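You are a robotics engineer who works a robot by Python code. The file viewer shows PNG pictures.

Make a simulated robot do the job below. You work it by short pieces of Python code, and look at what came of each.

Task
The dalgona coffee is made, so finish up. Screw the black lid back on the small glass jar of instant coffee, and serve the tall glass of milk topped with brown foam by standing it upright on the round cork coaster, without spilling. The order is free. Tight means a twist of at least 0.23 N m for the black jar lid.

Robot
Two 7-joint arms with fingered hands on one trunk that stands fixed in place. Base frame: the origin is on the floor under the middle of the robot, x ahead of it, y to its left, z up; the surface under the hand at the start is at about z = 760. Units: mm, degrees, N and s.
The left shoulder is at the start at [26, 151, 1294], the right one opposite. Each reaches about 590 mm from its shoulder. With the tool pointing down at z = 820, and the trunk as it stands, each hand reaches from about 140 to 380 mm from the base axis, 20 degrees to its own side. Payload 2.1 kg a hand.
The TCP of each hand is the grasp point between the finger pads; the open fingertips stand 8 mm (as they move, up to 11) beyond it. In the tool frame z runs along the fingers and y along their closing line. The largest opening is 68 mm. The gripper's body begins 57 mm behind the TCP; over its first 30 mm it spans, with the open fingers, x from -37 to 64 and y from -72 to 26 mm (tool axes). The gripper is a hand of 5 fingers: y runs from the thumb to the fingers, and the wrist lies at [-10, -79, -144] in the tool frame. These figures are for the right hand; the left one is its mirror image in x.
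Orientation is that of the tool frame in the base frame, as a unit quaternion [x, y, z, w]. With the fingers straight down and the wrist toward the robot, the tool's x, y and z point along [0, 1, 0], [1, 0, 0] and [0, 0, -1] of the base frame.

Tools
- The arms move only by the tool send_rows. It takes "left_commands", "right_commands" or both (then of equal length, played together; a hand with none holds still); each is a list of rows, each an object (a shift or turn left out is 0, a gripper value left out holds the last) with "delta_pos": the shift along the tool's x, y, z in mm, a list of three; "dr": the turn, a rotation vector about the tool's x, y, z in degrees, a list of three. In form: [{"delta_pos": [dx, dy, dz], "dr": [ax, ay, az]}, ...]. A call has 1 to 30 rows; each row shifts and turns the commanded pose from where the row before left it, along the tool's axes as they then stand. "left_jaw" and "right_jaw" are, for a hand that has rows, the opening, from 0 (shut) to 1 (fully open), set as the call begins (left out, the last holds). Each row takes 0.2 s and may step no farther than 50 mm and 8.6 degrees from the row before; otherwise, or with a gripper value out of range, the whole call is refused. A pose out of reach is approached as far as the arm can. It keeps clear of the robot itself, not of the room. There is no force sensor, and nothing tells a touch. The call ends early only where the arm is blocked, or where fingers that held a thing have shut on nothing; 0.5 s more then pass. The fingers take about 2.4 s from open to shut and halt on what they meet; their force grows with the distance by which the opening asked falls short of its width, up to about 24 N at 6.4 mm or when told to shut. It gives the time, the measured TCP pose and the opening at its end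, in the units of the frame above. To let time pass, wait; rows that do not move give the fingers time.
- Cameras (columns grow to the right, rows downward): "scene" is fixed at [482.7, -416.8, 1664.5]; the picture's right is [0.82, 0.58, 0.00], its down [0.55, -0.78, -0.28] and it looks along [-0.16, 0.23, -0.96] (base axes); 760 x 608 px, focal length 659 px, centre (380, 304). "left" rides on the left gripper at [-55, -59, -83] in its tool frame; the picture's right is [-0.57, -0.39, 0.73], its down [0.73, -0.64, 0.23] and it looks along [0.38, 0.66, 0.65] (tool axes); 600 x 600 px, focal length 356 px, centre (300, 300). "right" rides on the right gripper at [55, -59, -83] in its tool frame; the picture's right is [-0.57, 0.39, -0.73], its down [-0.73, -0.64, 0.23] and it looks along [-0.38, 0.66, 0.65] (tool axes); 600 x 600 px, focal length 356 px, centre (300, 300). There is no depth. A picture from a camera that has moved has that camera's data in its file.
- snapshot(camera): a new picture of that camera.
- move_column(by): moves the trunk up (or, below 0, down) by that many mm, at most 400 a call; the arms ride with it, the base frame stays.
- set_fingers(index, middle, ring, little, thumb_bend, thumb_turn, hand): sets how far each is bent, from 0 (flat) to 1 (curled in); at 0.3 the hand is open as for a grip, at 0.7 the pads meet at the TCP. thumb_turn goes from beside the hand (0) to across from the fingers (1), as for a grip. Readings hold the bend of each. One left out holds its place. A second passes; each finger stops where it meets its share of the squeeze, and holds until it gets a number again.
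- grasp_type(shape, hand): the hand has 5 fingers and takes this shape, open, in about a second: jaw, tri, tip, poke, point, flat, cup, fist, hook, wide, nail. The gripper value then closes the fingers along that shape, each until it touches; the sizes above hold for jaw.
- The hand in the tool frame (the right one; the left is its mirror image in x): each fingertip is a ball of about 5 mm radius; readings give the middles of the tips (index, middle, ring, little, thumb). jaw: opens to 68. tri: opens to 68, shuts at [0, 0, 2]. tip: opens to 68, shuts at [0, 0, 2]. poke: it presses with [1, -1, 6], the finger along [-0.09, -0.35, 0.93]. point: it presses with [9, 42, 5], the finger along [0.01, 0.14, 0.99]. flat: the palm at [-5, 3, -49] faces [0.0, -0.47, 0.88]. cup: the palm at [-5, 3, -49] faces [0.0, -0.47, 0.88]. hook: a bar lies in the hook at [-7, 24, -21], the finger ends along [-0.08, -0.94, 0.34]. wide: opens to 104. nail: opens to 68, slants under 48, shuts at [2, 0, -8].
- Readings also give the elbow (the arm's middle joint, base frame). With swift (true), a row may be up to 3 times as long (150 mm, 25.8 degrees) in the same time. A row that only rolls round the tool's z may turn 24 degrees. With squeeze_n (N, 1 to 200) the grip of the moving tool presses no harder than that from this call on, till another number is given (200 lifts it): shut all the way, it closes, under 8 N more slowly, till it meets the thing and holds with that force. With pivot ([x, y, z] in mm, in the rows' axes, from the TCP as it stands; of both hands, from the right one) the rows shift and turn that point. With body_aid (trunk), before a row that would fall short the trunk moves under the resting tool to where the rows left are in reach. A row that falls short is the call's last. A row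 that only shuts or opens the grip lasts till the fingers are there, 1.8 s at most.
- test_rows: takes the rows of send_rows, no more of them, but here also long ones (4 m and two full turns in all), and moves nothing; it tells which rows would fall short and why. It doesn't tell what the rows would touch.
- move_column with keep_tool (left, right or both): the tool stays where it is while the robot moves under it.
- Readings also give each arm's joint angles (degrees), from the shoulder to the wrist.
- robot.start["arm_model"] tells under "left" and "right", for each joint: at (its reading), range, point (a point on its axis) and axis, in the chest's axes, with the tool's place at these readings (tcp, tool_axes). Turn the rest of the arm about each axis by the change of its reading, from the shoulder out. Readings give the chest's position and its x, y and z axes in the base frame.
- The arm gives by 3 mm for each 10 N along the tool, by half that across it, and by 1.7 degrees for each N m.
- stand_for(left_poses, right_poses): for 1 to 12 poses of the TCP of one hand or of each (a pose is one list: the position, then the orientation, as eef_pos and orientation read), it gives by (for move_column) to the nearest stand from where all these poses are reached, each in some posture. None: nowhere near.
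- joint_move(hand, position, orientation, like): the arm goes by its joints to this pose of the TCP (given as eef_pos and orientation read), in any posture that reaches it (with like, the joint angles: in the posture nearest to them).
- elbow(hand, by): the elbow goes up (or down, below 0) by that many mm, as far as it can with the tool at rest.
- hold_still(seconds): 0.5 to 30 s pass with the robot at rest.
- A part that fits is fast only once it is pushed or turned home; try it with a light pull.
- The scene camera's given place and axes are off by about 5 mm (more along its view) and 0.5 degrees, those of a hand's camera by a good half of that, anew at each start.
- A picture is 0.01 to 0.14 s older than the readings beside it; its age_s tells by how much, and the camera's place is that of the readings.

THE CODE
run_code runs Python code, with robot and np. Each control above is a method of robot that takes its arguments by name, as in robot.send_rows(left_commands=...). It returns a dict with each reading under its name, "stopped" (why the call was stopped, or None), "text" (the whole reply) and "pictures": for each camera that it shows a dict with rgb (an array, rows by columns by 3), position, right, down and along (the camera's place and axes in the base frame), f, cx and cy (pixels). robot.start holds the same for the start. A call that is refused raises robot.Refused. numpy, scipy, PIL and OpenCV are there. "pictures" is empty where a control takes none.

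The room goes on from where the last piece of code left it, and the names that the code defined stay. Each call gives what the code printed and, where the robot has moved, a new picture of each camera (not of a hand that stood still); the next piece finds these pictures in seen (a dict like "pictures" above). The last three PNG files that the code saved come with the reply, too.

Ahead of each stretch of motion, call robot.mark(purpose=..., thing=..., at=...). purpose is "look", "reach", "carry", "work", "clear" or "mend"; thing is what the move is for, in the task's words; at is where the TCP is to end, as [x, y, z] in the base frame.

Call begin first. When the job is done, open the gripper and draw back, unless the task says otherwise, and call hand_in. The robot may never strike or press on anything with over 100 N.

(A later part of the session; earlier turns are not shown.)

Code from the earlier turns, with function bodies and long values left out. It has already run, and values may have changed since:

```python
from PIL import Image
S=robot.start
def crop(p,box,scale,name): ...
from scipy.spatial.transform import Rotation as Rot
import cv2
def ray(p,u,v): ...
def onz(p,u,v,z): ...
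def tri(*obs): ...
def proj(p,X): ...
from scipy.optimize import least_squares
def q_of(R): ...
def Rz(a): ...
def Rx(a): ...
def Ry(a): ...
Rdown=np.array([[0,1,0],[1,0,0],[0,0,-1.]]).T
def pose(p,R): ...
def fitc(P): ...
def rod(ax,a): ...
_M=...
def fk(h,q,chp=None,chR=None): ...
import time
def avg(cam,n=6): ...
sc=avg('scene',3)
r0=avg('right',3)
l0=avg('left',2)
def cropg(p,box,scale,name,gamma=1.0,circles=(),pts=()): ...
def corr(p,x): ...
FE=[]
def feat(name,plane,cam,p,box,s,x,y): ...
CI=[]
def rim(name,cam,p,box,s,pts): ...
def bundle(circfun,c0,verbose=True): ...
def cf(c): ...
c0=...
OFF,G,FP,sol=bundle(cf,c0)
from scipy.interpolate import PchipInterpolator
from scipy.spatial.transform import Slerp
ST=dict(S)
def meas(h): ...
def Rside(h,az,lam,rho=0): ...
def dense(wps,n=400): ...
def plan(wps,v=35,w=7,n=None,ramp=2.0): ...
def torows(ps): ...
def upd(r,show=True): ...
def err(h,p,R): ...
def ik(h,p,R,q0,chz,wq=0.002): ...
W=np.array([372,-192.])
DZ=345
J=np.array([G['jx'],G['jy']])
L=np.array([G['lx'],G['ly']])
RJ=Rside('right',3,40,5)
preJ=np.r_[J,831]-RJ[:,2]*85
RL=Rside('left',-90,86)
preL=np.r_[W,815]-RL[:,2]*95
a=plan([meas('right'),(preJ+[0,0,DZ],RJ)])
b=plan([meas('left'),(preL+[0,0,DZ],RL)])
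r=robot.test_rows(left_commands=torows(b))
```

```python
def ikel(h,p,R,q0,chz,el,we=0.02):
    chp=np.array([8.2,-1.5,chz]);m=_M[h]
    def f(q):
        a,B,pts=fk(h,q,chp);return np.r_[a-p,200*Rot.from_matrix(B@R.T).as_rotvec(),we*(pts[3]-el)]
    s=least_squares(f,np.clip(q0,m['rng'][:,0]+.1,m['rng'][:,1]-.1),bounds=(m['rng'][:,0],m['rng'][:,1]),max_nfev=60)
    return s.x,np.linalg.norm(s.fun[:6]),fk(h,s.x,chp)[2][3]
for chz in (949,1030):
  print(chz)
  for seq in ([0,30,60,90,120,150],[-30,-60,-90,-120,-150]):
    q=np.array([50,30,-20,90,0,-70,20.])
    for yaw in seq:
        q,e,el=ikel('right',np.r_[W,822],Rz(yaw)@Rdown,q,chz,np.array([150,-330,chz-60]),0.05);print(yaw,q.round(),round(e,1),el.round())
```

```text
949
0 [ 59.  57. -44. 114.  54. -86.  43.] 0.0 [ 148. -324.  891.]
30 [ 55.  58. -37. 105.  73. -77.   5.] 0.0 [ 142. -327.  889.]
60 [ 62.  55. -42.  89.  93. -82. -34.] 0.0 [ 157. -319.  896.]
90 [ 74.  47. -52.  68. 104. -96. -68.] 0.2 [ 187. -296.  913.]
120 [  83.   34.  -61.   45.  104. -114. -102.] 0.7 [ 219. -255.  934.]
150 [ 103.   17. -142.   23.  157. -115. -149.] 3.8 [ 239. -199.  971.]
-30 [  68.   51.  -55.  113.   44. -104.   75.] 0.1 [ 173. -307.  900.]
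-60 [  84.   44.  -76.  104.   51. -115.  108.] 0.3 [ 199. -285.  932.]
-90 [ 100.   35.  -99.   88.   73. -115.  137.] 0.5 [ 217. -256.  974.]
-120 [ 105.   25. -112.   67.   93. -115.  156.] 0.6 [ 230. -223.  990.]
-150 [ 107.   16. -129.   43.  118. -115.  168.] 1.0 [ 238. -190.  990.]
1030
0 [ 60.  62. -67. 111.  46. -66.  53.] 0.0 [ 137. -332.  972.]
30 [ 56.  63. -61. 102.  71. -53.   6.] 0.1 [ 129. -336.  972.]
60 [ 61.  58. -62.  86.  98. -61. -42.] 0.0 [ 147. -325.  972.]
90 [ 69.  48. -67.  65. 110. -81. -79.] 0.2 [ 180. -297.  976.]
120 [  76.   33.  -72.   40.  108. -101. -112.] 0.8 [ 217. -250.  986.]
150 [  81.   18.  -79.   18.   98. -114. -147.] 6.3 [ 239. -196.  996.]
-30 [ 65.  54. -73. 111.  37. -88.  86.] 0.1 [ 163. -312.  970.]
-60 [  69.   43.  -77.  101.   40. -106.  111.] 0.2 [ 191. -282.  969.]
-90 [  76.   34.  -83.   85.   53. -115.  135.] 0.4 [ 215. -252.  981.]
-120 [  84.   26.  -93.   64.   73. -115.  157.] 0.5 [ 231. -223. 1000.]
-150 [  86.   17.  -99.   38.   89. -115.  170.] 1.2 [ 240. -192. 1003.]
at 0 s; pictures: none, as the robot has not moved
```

```python
robot.mark(purpose='reach',thing='small glass jar of instant coffee',at=preJ.tolist())
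upd(robot.grasp_type(shape='wide',hand='right'),False)
upd(robot.grasp_type(shape='wide',hand='left'),False)
print(ST['right_fingertips'],ST['right_bend'],ST['right_gripper_width'])
a=plan([meas('right'),(preJ+[0,0,DZ],RJ)]);b=plan([meas('left'),(preL+[0,0,DZ],RL)],n=len(a)-1)
r=upd(robot.send_rows(right_commands=torows(a),left_commands=torows(b),right_jaw=0.85,left_jaw=0.85))
print(r['text'])
err('right',preJ+[0,0,DZ],RJ);err('left',preL+[0,0,DZ],RL)
```

```text
[[3.9, 55.4, -10.3], [-6.0, 57.2, -10.0], [-18.3, 57.1, -11.9], [-30.0, 50.2, -23.5], [1.1, -54.8, -10.2]] [0.12, 0.14, 0.11, 0.01, 0.0, 1.0] 103.2
clock 6.4 stopped None chest [10.8, -1.8, 1292.9]
  left [371.4, -94.3, 1166.6] w 88.6 q [28.7, 12.0, -39.6, 100.7, 45.7, -27.2, 71.5] elbow [140.7, 179.3, 1108.7]
  right [402.5, -414.1, 1242.3] w 89.0 q [46.5, 60.6, -12.1, 93.3, 21.5, -88.9, 94.7] elbow [123.1, -338.0, 1233.4]
clock: 6.4
left_eef_pos: [371.4, -94.3, 1166.6]
left_orientation: [0.517, 0.516, -0.483, 0.482]
left_gripper_width: 88.6
left_shape: wide
left_bend: [0.21, 0.21, 0.2, 0.12, 0.0, 1.0]
left_fingertips: [[-4.9, 48.6, -4.3], [7.2, 49.2, -3.0], [18.7, 49.4, -5.8], [28.7, 46.0, -18.1], [-0.3, -49.3, -4.1]]
left_joint angles: [28.7, 12.0, -39.6, 100.7, 45.7, -27.2, 71.5]
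left_elbow: [140.7, 179.3, 1108.7]
right_eef_pos: [402.5, -414.1, 1242.3]
right_orientation: [0.939, 0.042, 0.34, 0.032]
right_gripper_width: 89.0
right_shape: wide
right_bend: [0.21, 0.22, 0.19, 0.13, 0.0, 1.0]
right_fingertips: [[4.4, 48.0, -3.2], [-7.0, 49.3, -2.8], [-18.1, 48.5, -6.6], [-27.8, 46.2, -19.2], [-0.2, -49.7, -4.7]]
right_joint angles: [46.5, 60.6, -12.1, 93.3, 21.5, -88.9, 94.7]
right_elbow: [123.1, -338.0, 1233.4]
left joints allow a turn about the tool's z of: [90.0, -140.0]
right joints allow a turn about the tool's z of: [80.0, -70.0]
trunk travel left (down, up): [-533.0, 371.0]
chest position: [10.8, -1.8, 1292.9]
chest axes: [[0.9996, 0.0001, -0.0288], [0.0, 1.0, 0.0018], [0.0288, -0.0018, 0.9996]]
 err right [-1.3  -0.22  1.43] [-0.1   0.33  0.26]
 err left [-0.6   2.93 -0.03] [-0.1   0.   -0.11]
at 6 s; pictures: scene, right, left
```

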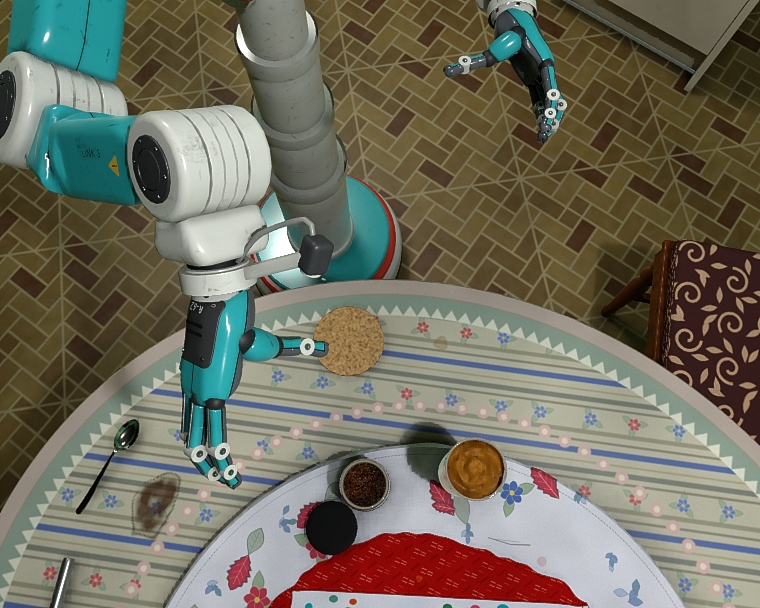

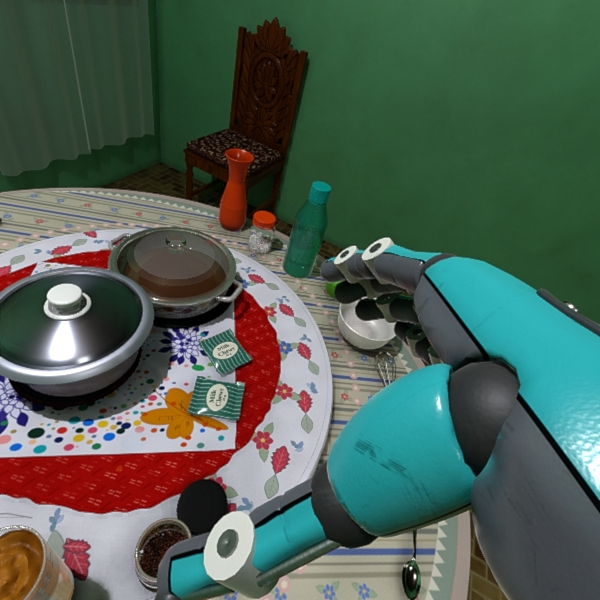

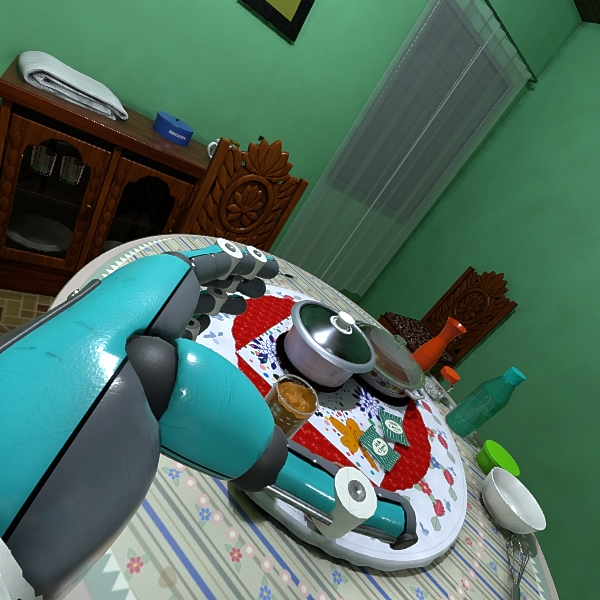

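```python
P1=dict(seen);ST1=dict(ST)
cropg(P1['scene'],(130,190,370,500),3.5,'a.png',0.8,pts=[meas('right')[0]+meas('right')[1]@np.array(t) for t in ST['right_fingertips']])
cropg(P1['scene'],(430,0,590,160),6,'b.png',0.8,pts=[meas('left')[0]+meas('left')[1]@np.array(t) for t in ST['left_fingertips']])
r=upd(robot.move_column(by=-DZ))
```

```text
clock 11.2 stopped None chest [45.0, -2.5, 950.0]
  left [371.0, -95.0, 822.3] w 88.6 q [25.0, 4.8, -30.8, 111.5, 41.6, -37.8, 63.8] elbow [135.3, 155.0, 742.5]
  right [401.9, -414.0, 897.7] w 89.0 q [46.3, 44.1, 15.7, 104.0, 7.1, -98.8, 74.4] elbow [169.7, -308.6, 840.6]
at 11 s; pictures: scene, right, left, a.png, b.png
```

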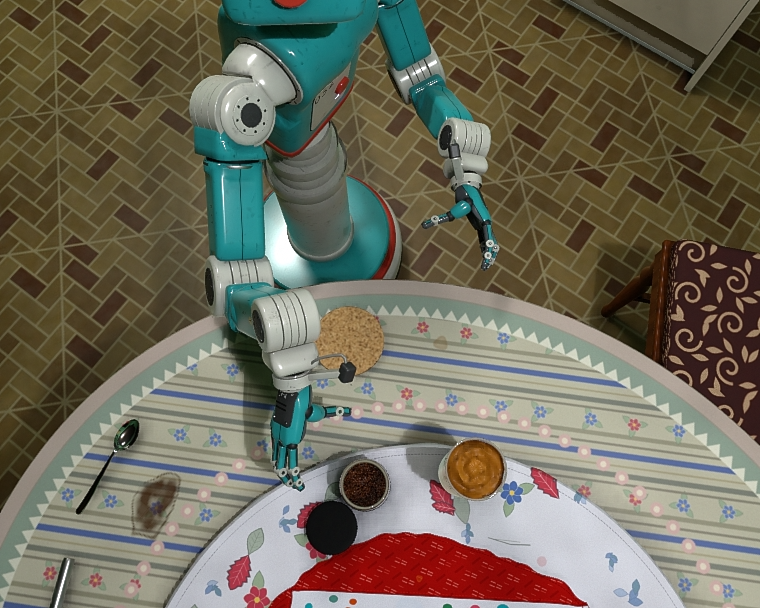

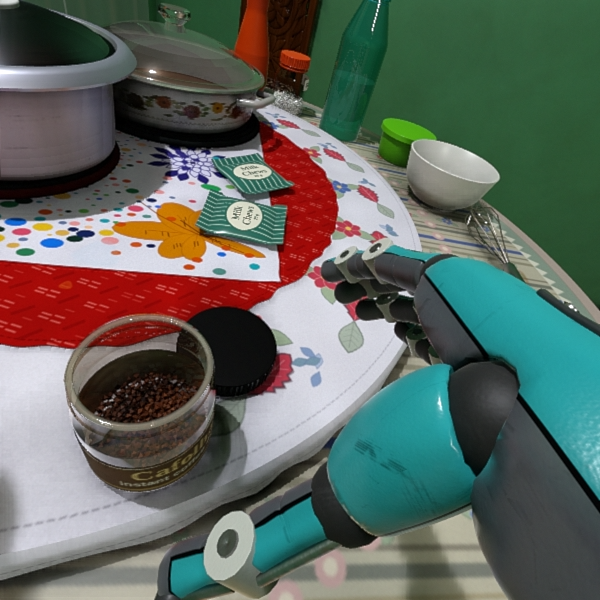

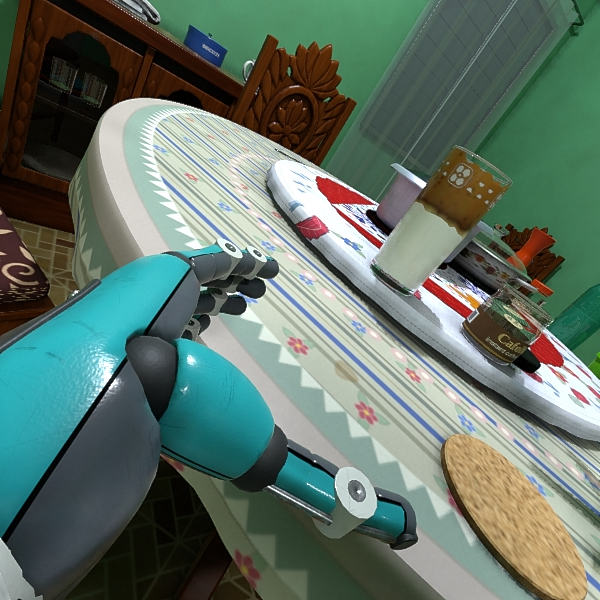

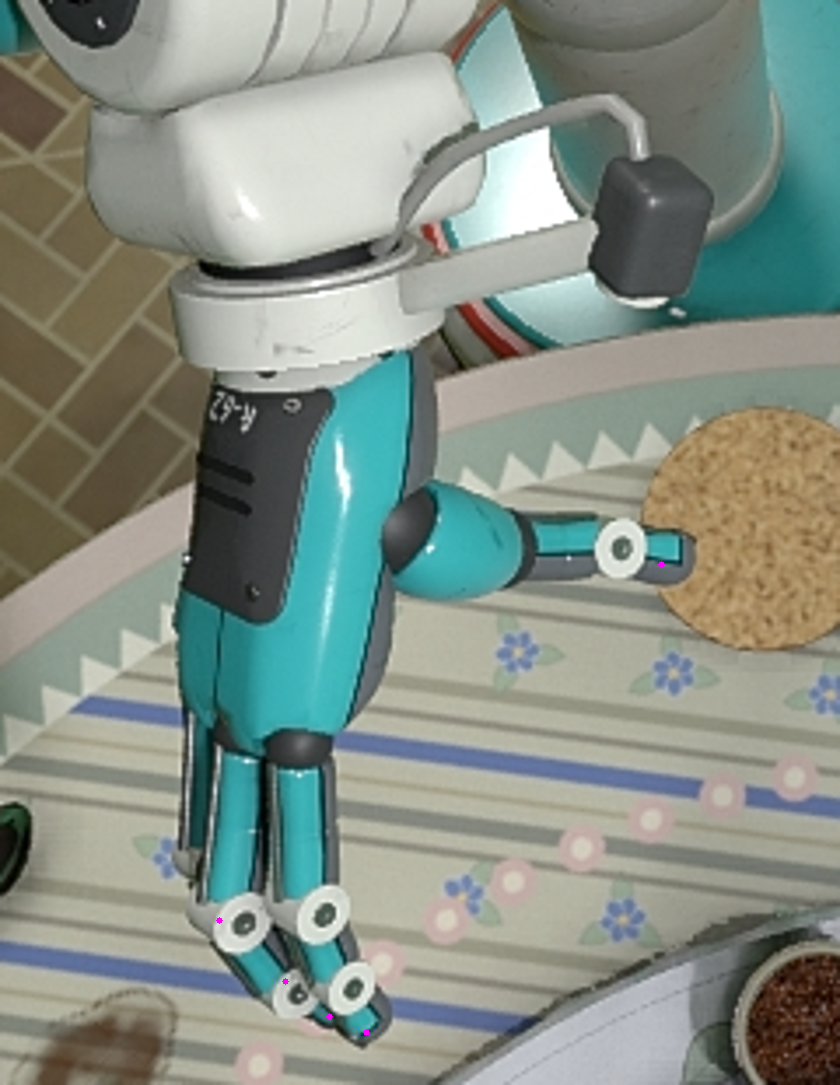

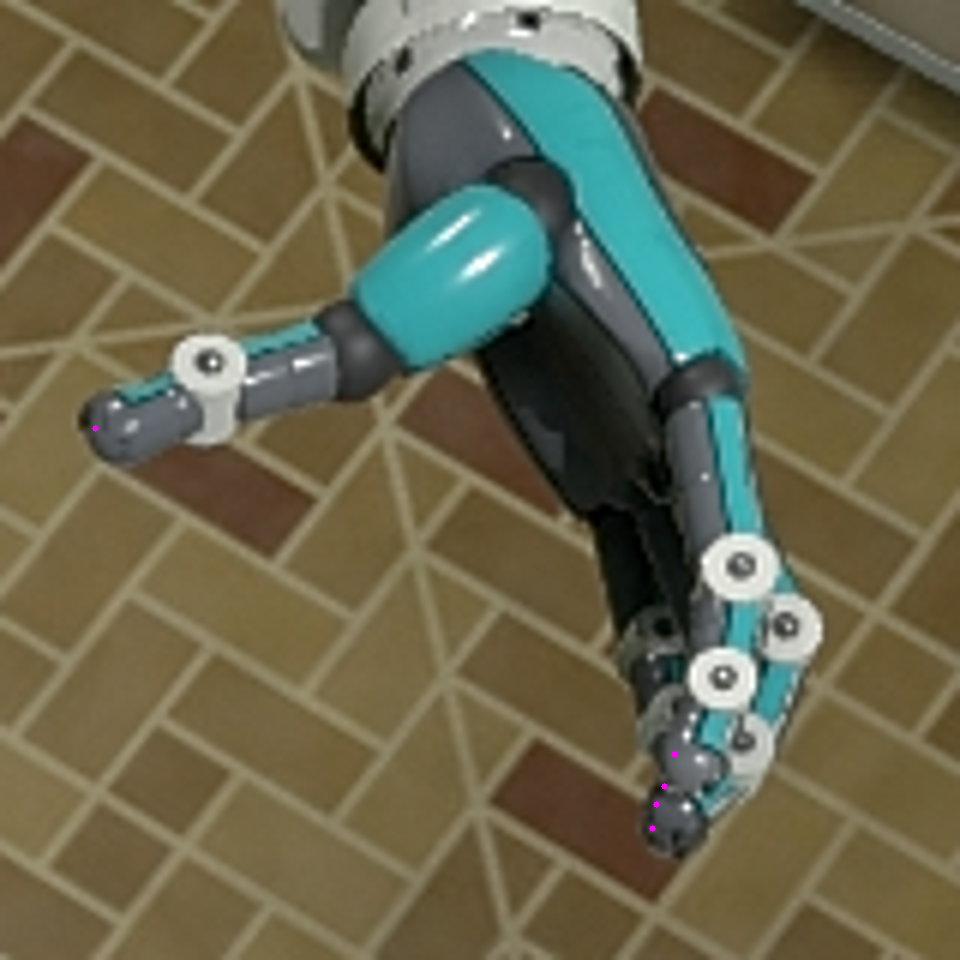

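```python
P2={k:avg(k,3) for k in ('scene','right','left')};ST2=dict(ST)
print(ST['chest axes'])
def chest(): return np.array(ST['chest position']),np.array(ST['chest axes']).T
for h in ('left','right'): 
    p,R,pts=fk(h,ST[h+'_joint angles'],*chest());print(h,p,pts[1],pts[5])
def ontool(pic,u,v,p,R,x):
    o,d=ray(pic,u,v);o=R.T@(o-p);d=R.T@d;return o+d*(x-o[0])/d[0]
pl,Rl=np.array(ST1['left_eef_pos']),Rot.from_quat(ST1['left_orientation']).as_matrix()
for n,x,y,xx in [('thumb tip',115,428,0),('IP',208,362,-7),('MCP',345,350,0),('CMC',530,200,-3),('idx MCP',700,385,-8),('PIP',740,567,-13),('DIP',722,677,-11),('idx tip',692,755,-5),('web',540,310,-3),('palm',610,350,-8)]:
    print(n,ontool(P1['scene'],430+x/6,y/6,pl,Rl,xx))
cropg(corr(P2['right'],OFF['right']),(50,290,310,510),4,'a.png',0.6,circles=[cf(G)[k] for k in ('lidtop','lidbot','jartop','jarbot')])
cropg(corr(P2['left'],OFF['left']),(350,130,600,390),4,'b.png',0.8,circles=cf(G).values())
cropg(P2['left'],(270,290,600,600),3,'c.png',1)
```

```text
[[0.9836, 0.0003, -0.1802], [0.0, 1.0, 0.0018], [0.1802, -0.0017, 0.9836]]
left [371.17 -93.2  824.43] [ 62.6  150.41 947.05] [292.1   51.1  824.28]
right [ 401.52 -412.4   900.81] [  62.57 -151.3   946.91] [ 296.34 -330.62  997.22]
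thumb tip [  0.   -46.93  -5.9 ]
IP [ -7.   -39.63 -18.31]
MCP [  0.   -26.19 -35.29]
CMC [ -3.   -16.55 -69.23]
idx MCP [ -8.    21.1  -53.79]
PIP [-13.    41.86 -29.22]
DIP [-11.    48.56 -14.56]
idx tip [-5.   50.78 -5.5 ]
web [ -3.    -5.51 -54.67]
palm [ -8.     7.44 -51.44]
at 11 s; pictures: a.png, b.png, c.png
```

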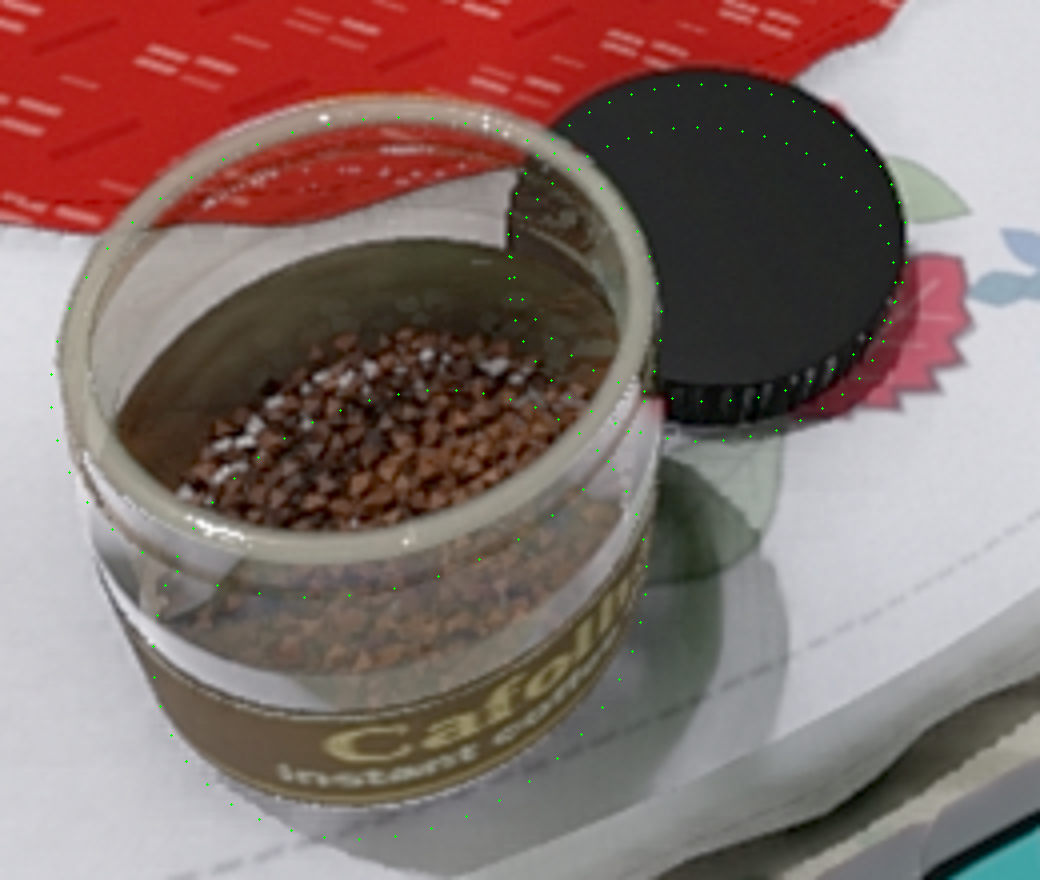

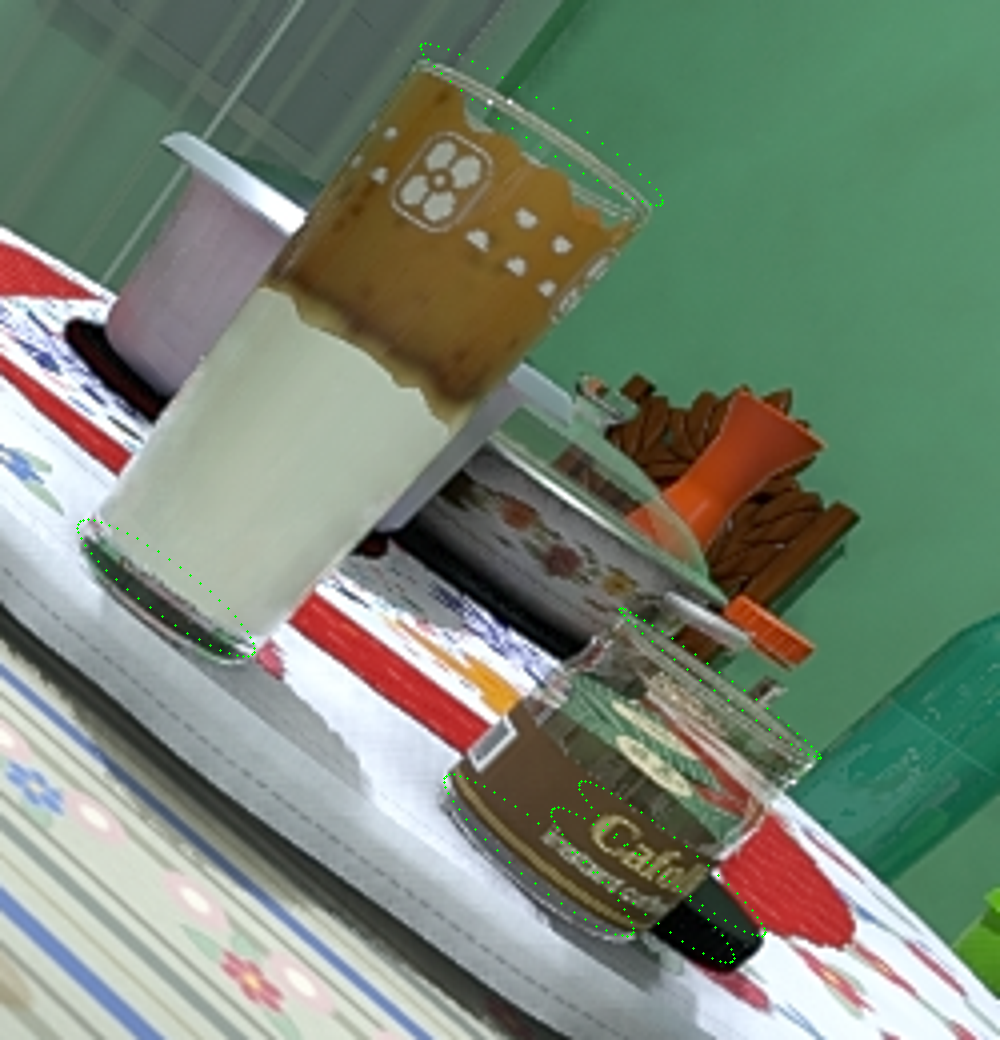

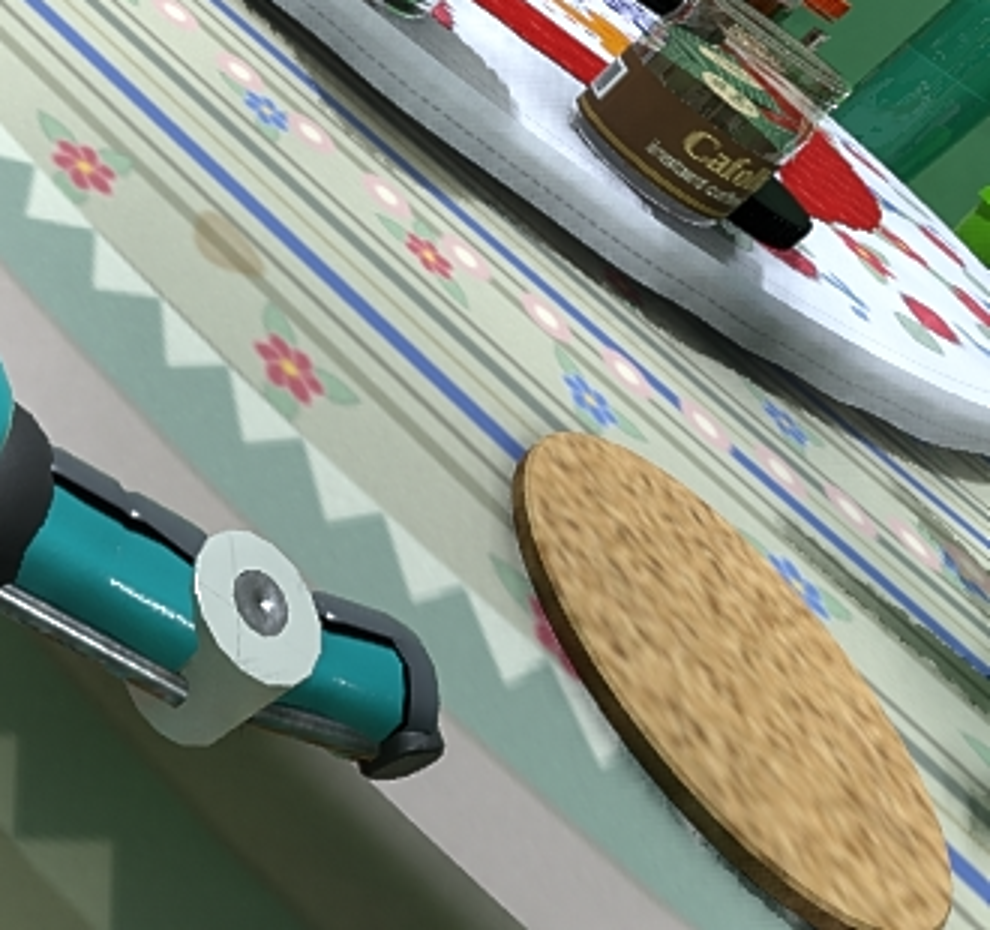

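```python
pr,plf=P2['right'],P2['left']
rim('jartop','right',pr,(50,290),4,[(58,360),(85,265),(160,175),(270,113),(390,93),(510,110),(600,165),(655,260),(645,375),(590,460),(490,533),(340,563),(200,545),(100,475)])
rim('lidtop','right',pr,(50,290),4,[(555,122),(620,80),(700,66),(790,85),(865,135),(905,220),(885,300),(820,358),(740,384),(670,383),(507,225)])
rim('lidbot','right',pr,(50,290),4,[(670,422),(730,426),(790,411),(840,377)])
rim('jarbot','right',pr,(50,290),4,[(200,757),(270,797),(350,811),(440,798),(520,760)])
rim('glasstop','left',plf,(350,130),4,[(418,66),(652,211),(530,107),(590,145)])
rim('glassbot','left',plf,(350,130),4,[(85,550),(110,592),(165,637),(215,661),(250,660)])
rim('jartop','left',plf,(350,130),4,[(620,613),(818,762)])
rim('jarbot','left',plf,(350,130),4,[(445,803),(480,855),(540,903),(600,937)])
rim('coaster','left',plf,(270,290),3,[(565,432),(528,470),(532,545),(590,660),(680,780),(790,885),(950,870),(920,770),(840,645),(740,535),(640,457)])
for n,x,y in [('A',288,368),('B',84,167),('E',429,255),('F',266,109),('D',589,399),('p5',311,133),('p6',238,69),('p4',387,196),('p3',466,258),('p2',546,316),('p1',626,373)]: feat(n,'table','left',plf,(270,290),3,x,y)
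FE[:]=[f for f in FE if not(f[0]=='bf' and f[2]=='right')]
feat('bf','susan','left',plf,(350,130),4,15,463)
# known robot points seen by the scene camera
KP=[]
def tipw(st,h,i): return np.array(st[h+'_eef_pos'])+Rot.from_quat(st[h+'_orientation']).as_matrix()@np.array(st[h+'_fingertips'][i])
KP.append(('scene',P1['scene'],tipw(ST1,'left',4),430+113/6,428/6))
KP.append(('scene',P1['scene'],tipw(ST1,'left',0),430+692/6,757/6))
KP.append(('scene',P1['scene'],tipw(ST1,'right',4),130+670/3.5,190+556/3.5))
KP.append(('scene',P1['scene'],tipw(ST1,'right',0),130+366/3.5,190+1020/3.5))
def bundle(circfun,c0,verbose=True):
    names=sorted(set(f[0] for f in FE));pl={f[0]:f[1] for f in FE}
    x0=[0]*18+[757,785]
    for n in names:
        f=[f for f in FE if f[0]==n][0];x0+=list(onz(f[3],f[4],f[5],757 if f[1]=='table' else 785)[:2])
    k=len(x0);keys=list(c0);x0+=[c0[a] for a in keys];k2=len(x0)
    pid=sorted(set([id(f[3]) for f in FE if f[2]!='scene']+[id(f[2]) for f in CI if f[1]!='scene']));x0+=[0]*6*len(pid)
    ci={'scene':0,'right':6,'left':12}
    sig=np.array([4,4,7,.4,.4,.4]+[2,2,3,.25,.25,.25]*2);sig2=np.array([.5,.5,.5,.1,.1,.1]*len(pid))
    def res(x):
        r=list(x[:18]/sig)+list(x[k2:]/sig2);r.append((x[18]-760)/5);n0=len(r)
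        cache={}
        def C(cam,p):
            if id(p) not in cache:
                e=0 if cam=='scene' else x[k2+6*pid.index(id(p)):][:6]
                cache[id(p)]=corr(p,x[ci[cam]:ci[cam]+6]+e)
            return cache[id(p)]
        for n,plane,cam,p,u,v in FE:
            i=20+2*names.index(n)
            r+=list((proj(C(cam,p),[x[i],x[i+1],x[18] if plane=='table' else x[19]])-[u,v])/0.5)
        for cam,p,X,u,v in KP: r+=list((proj(C(cam,p),X)-[u,v])/1.5)
        c=dict(zip(keys,x[k:]));c['table']=x[18];c['susan']=x[19]
        cs=circfun(c)
        for n,cam,p,u,v in CI:
            cx,cy,z,rr=cs[n];t=np.linspace(0,2*np.pi,361)
            uv=proj(C(cam,p),np.stack([cx+rr*np.cos(t),cy+rr*np.sin(t),z+0*t],1))
            i=np.argmin(np.hypot(*((uv[:-1]+uv[1:])/2-[u,v]).T));tt=uv[i+1]-uv[i];tt/=np.linalg.norm(tt)
            e=np.array([u,v])-uv[i];r.append((e[0]*tt[1]-e[1]*tt[0])/0.9)
        r=np.array(r);r[n0:]=np.sign(r[n0:])*np.sqrt(8*(np.sqrt(1+r[n0:]**2/4)-1))
        return r
    s=least_squares(res,np.array(x0,float),max_nfev=15,diff_step=None)
    x=s.x;c=dict(zip(keys,x[k:]));c['table']=x[18];c['susan']=x[19]
    sd=np.sqrt(np.diag(np.linalg.pinv(s.jac.T@s.jac)))
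    if verbose:
        print('rms',np.sqrt(np.mean(s.fun**2)),'max',np.abs(s.fun).max());print(x[:18].reshape(3,6));print(x[k2:].reshape(-1,6))
        print({a:(round(float(b),1)) for a,b in c.items()});print('sd',dict(zip(keys,sd[k:].round(1).tolist())),sd[18:20])
    return {a:x[ci[a]:ci[a]+6] for a in ci},c,{n:np.array([x[20+2*i],x[21+2*i],x[18] if pl[n]=='table' else x[19]]) for i,n in enumerate(names)},s
t0=time.time();OFF,G,FP,sol=bundle(cf,{k:G[k] for k in c0});print(time.time()-t0)
cropg(corr(P2['right'],OFF['right']),(50,290,310,510),4,'a.png',0.6,circles=[cf(G)[k] for k in ('lidtop','lidbot','jartop','jarbot')])
cropg(corr(P2['left'],OFF['left']),(350,130,600,390),4,'b.png',0.8,circles=cf(G).values())
cropg(corr(P2['scene'],OFF['scene']),(260,390,420,560),6,'c.png',0.8,circles=cf(G).values(),pts=[tipw(ST2,'right',i) for i in range(5)])
```

```text
rms 0.622204659468689 max 2.9689107451071215
[[ 0.87 -0.6  -2.69 -0.22 -0.28 -0.34]
 [ 0.4  -1.17  7.16 -0.17  0.14  0.01]
 [ 0.55 -0.07 -5.78  0.15 -0.02  0.04]]
[[ 0.07 -0.19 -0.24  0.08  0.02 -0.  ]
 [ 0.06  0.04  0.01 -0.02  0.05 -0.05]
 [-0.03  0.18  0.08 -0.05 -0.02  0.01]
 [-0.04 -0.11  0.19 -0.01 -0.02  0.05]]
{'lx': 455.7, 'ly': -484.0, 'lh': 12.4, 'lr': 31.6, 'jx': 459.1, 'jy': -418.7, 'jh': 64.0, 'jrn': 28.8, 'jr': 30.3, 'gx': 549.8, 'gy': -334.2, 'gh': 143.0, 'grt': 33.6, 'grb': 29.9, 'cx': 323.5, 'cy': -274.0, 'cz': 764.8, 'cr': 49.8, 'table': 759.5, 'susan': 788.3}
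sd {'lx': 0.9, 'ly': 0.9, 'lh': 0.6, 'lr': 0.2, 'jx': 0.9, 'jy': 0.8, 'jh': 0.6, 'jrn': 0.2, 'jr': 0.5, 'gx': 1.1, 'gy': 0.8, 'gh': 0.6, 'grt': 0.4, 'grb': 0.6, 'cx': 0.9, 'cy': 0.8, 'cz': 1.3, 'cr': 0.3} [1.26 1.23]
6.795248746871948
at 11 s; pictures: a.png, b.png, c.png
```

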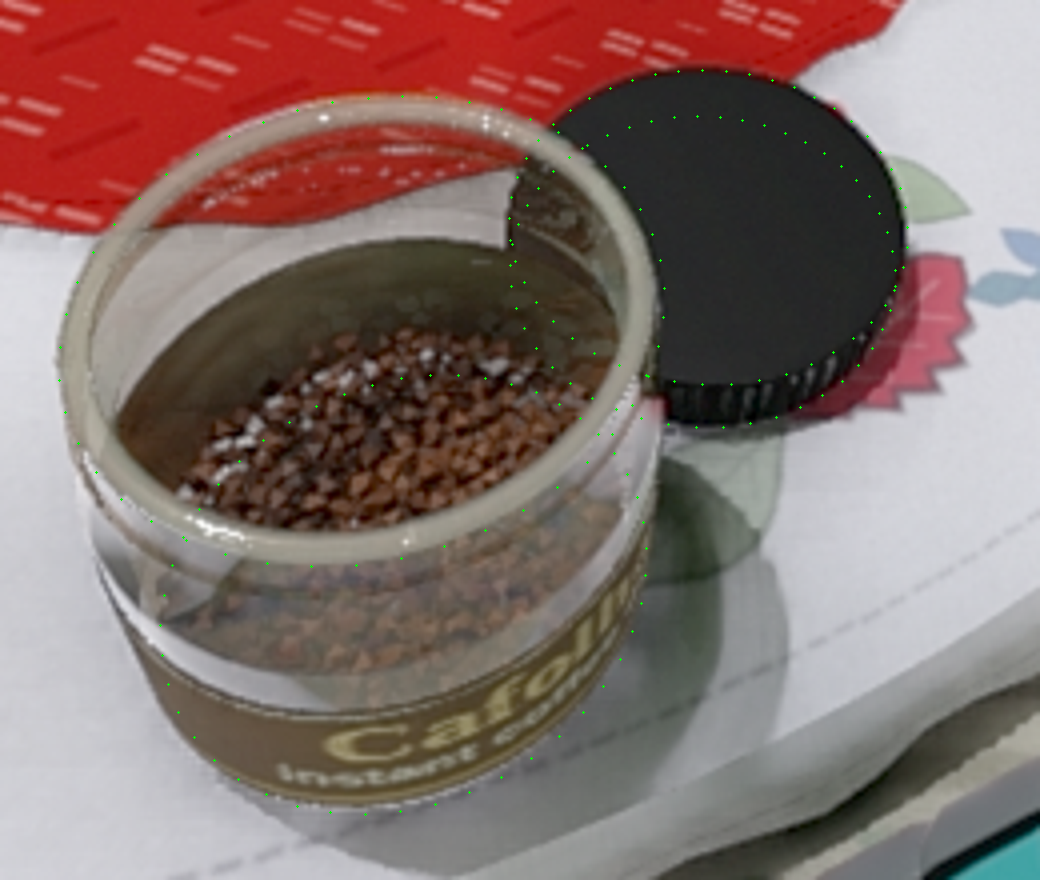

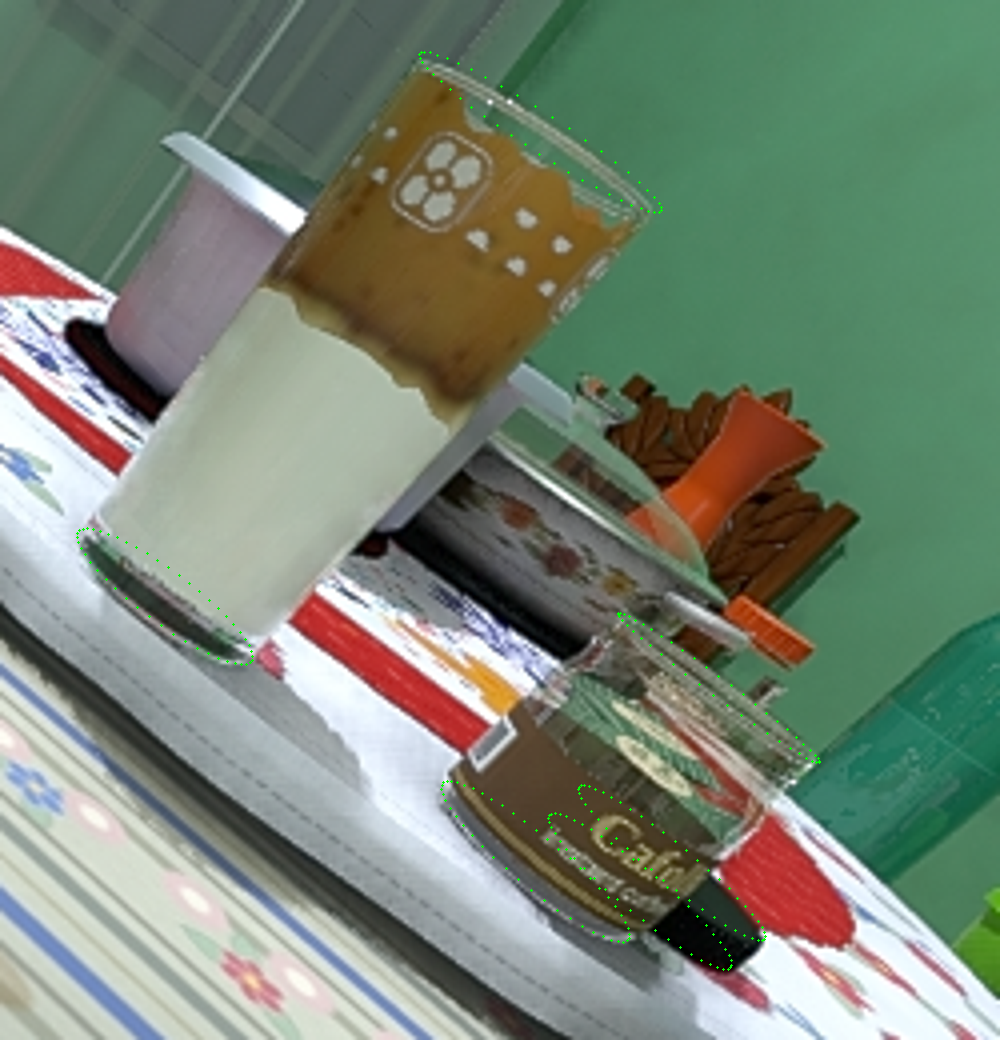

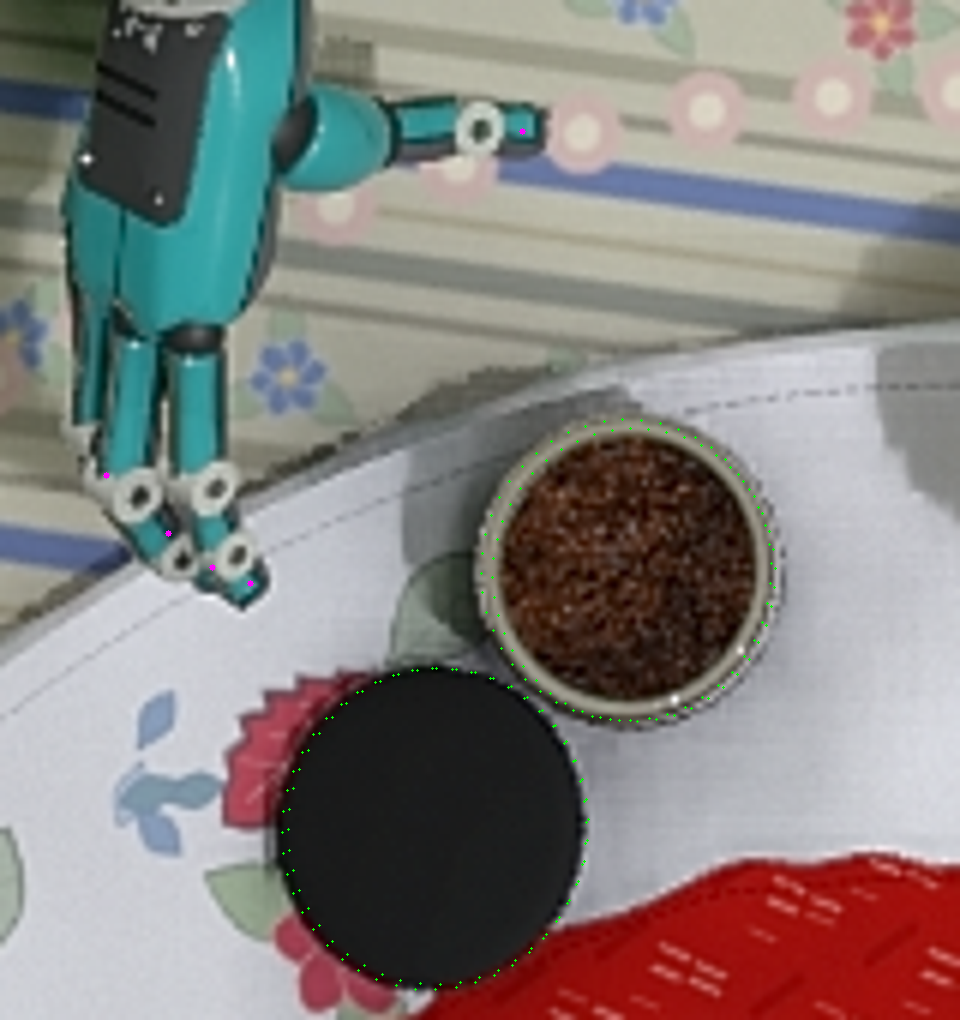

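```python
def finger(i,b):
    mcp=[(8,19.2,-51.3),(-7,19,-53),(-20,19.5,-55),(-32,20,-59)][i];xt=[4,-7,-18,-28][i];k=[1,1.055,1.04,.88][i]
    a1=40-95*(b-.21);a2=a1-73*b;a3=a2-50*b
    P=[np.array(mcp,float)]
    for a,l in ((a1,32),(a2,16),(a3,9.5)): P.append(P[-1]+[(xt-mcp[0])*l/57.5,k*l*np.sin(np.radians(a)),k*l*np.cos(np.radians(a))])
    return P,[6.5,6,5.5,5]
def thumb(b):
    c=np.array([2,-18,-68.]);P=[c,np.array([1,-22,-49.]),np.array([0,-28,-34.]),np.array([0,-41.6,-17.]),np.array([0,-49.3,-4.])]
    return [c+Rx(-b*29)@(p-c)*(1+.06*min(b,.35)) for p in P],[8,10,7,6,5]
def samp(P,r,n=6):
    out=[]
    for a,b,ra,rb in zip(P[:-1],P[1:],r[:-1],r[1:]):
        for t in np.linspace(0,1,n): out.append(np.r_[a+(b-a)*t,ra+(rb-ra)*t])
    return np.array(out)
print([finger(i,.3)[0][-1] for i in range(4)],thumb(.3)[0][-1])
def sdcyl(X,c,z0,z1,r):
    dr=np.hypot(X[:,0]-c[0],X[:,1]-c[1])-r;dz=np.maximum(z0-X[:,2],X[:,2]-z1)
    return np.minimum(np.maximum(dr,dz),0)+np.hypot(np.maximum(dr,0),np.maximum(dz,0))
def close_on(h,p,R,cyls,show=True):
    m=np.array([1 if h=='right' else -1,1,1]);out=[]
    for i in range(5):
        low=1e9
        for b in np.arange(0.0 if i==4 else .12,.6,.004):
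            s=samp(*(thumb(b) if i==4 else finger(i,b)));X=(s[:,:3]*m)@R.T+p
            d=np.min([sdcyl(X,*c) for c in cyls],0)-s[:,3];low=min(low,(X[:,2]-s[:,3]).min())
            if d.min()<0: break
        j=d.argmin();c=cyls[0]
        out.append('%s b%.2f link%.1f az%.0f h%.1f low%.1f'%('IMRLT'[i],b,j/6,np.degrees(np.arctan2(X[j,1]-c[0][1],X[j,0]-c[0][0])),X[j,2]-c[1],low-c[1]))
    print(' | '.join(out))
jar=[((0,0),0,51,32),((0,0),0,64,28.8)]
for lam,rho,hh,off in [(40,5,38,(0,0)),(40,15,34,(0,0)),(40,15,34,(3,2)),(50,12,37,(3,2)),(55,12,38,(3,2)),(55,15,36,(3,2)),(65,10,40,(3,2))]:
    print(lam,rho,hh,off);close_on('right',np.r_[off,hh],Rside('right',0,lam,rho),jar)
lid=[((0,0),0,12.4,31.6)]
for lam,rho,hh,off in [(20,3,10.5,(3,0)),(25,4,11,(3,0)),(15,3,10,(3,0))]:
    R=Rside('right',0,lam,rho);print(lam,rho,hh,off,'wrist horiz',np.linalg.norm((R@[-10,-79,-144])[:2]));close_on('right',np.r_[off,hh],R,lid)
print('dist',np.hypot(G['lx']-62.6,G['ly']+151.3),np.hypot(G['jx']-62.6,G['jy']+151.3),np.hypot(G['gx']-62.6,G['gy']+151.3))
cropg(corr(P2['right'],OFF['right']),(130,220,450,600),3,'a.png',0.7,pts=[tipw(ST2,'right',i) for i in range(5)])
cropg(corr(P2['left'],OFF['left']),(150,220,470,600),3,'b.png',0.7,pts=[tipw(ST2,'left',i) for i in range(5)])
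```

```text
[array([ 4.  , 37.65,  1.23]), array([-7.  , 38.46,  2.42]), array([-18.  ,  38.69,  -0.36]), array([-28.  ,  36.23, -12.77])] [ -0.04 -39.64   1.22]
40 5 38 (0, 0)
I b0.29 link0.7 az-115 h67.5 low38.3 | M b0.32 link2.8 az-95 h34.5 low29.5 | R b0.34 link2.8 az-111 h28.9 low23.9 | L b0.42 link2.8 az-142 h30.9 low25.9 | T b0.08 link1.7 az130 h63.8 low30.8
40 15 34 (0, 0)
I b0.23 link0.8 az-111 h67.1 low45.0 | M b0.31 link1.3 az-116 h52.1 low32.3 | R b0.35 link2.8 az-111 h30.6 low25.6 | L b0.43 link2.8 az-142 h30.8 low25.8 | T b0.08 link1.8 az124 h51.9 low18.7
40 15 34 (3, 2)
I b0.19 link0.8 az-108 h68.5 low48.1 | M b0.22 link0.5 az-139 h65.5 low38.7 | R b0.32 link2.8 az-107 h31.8 low26.8 | L b0.38 link2.8 az-135 h32.0 low27.0 | T b0.09 link1.8 az118 h51.8 low18.7
50 12 37 (3, 2)
I b0.22 link0.7 az-122 h68.9 low46.7 | M b0.29 link1.3 az-114 h51.0 low33.8 | R b0.32 link2.8 az-103 h30.7 low25.7 | L b0.38 link2.8 az-130 h29.0 low24.0 | T b0.13 link1.8 az125 h52.5 low23.6
55 12 38 (3, 2)
I b0.23 link0.7 az-125 h67.8 low47.0 | M b0.30 link1.5 az-110 h48.5 low34.2 | R b0.32 link2.8 az-101 h30.8 low25.8 | L b0.37 link2.8 az-128 h28.0 low23.0 | T b0.16 link1.8 az128 h51.2 low24.4
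55 15 36 (3, 2)
I b0.20 link0.7 az-126 h68.0 low49.4 | M b0.28 link1.3 az-115 h50.5 low35.0 | R b0.32 link2.8 az-101 h30.8 low25.8 | L b0.37 link2.8 az-127 h27.5 low22.5 | T b0.18 link2.2 az123 h45.1 low20.1
65 10 40 (3, 2)
I b0.28 link2.5 az-87 h52.2 low45.3 | M b0.30 link2.5 az-92 h41.0 low34.3 | R b0.32 link2.8 az-97 h30.1 low25.1 | L b0.35 link2.8 az-122 h25.2 low20.2 | T b0.19 link2.2 az127 h47.4 low27.7
20 3 10.5 (3, 0) wrist horiz 103.92441043368032
I b0.32 link2.8 az-78 h12.1 low7.1 | M b0.32 link2.8 az-94 h7.1 low2.1 | R b0.34 link2.8 az-112 h5.5 low0.5 | L b0.40 link2.8 az-138 h13.0 low8.0 | T b0.31 link3.3 az89 h15.4 low2.2
25 4 11 (3, 0) wrist horiz 112.09586273827702
I b0.32 link2.8 az-78 h13.6 low8.6 | M b0.32 link2.8 az-93 h7.8 low2.8 | R b0.34 link2.8 az-111 h5.1 low0.1 | L b0.41 link2.8 az-139 h11.3 low6.3 | T b0.30 link3.3 az90 h15.1 low2.1
15 3 10 (3, 0) wrist horiz 98.00264809967588
I b0.32 link2.8 az-78 h11.3 low6.3 | M b0.32 link2.8 az-95 h7.1 low2.1 | R b0.34 link2.8 az-113 h6.4 low1.4 | L b0.41 link2.8 az-139 h15.1 low10.1 | T b0.30 link3.3 az88 h15.1 low1.7
dist 515.0461848093903 478.2590504255908 520.3891043453656
at 11 s; pictures: a.png, b.png
```

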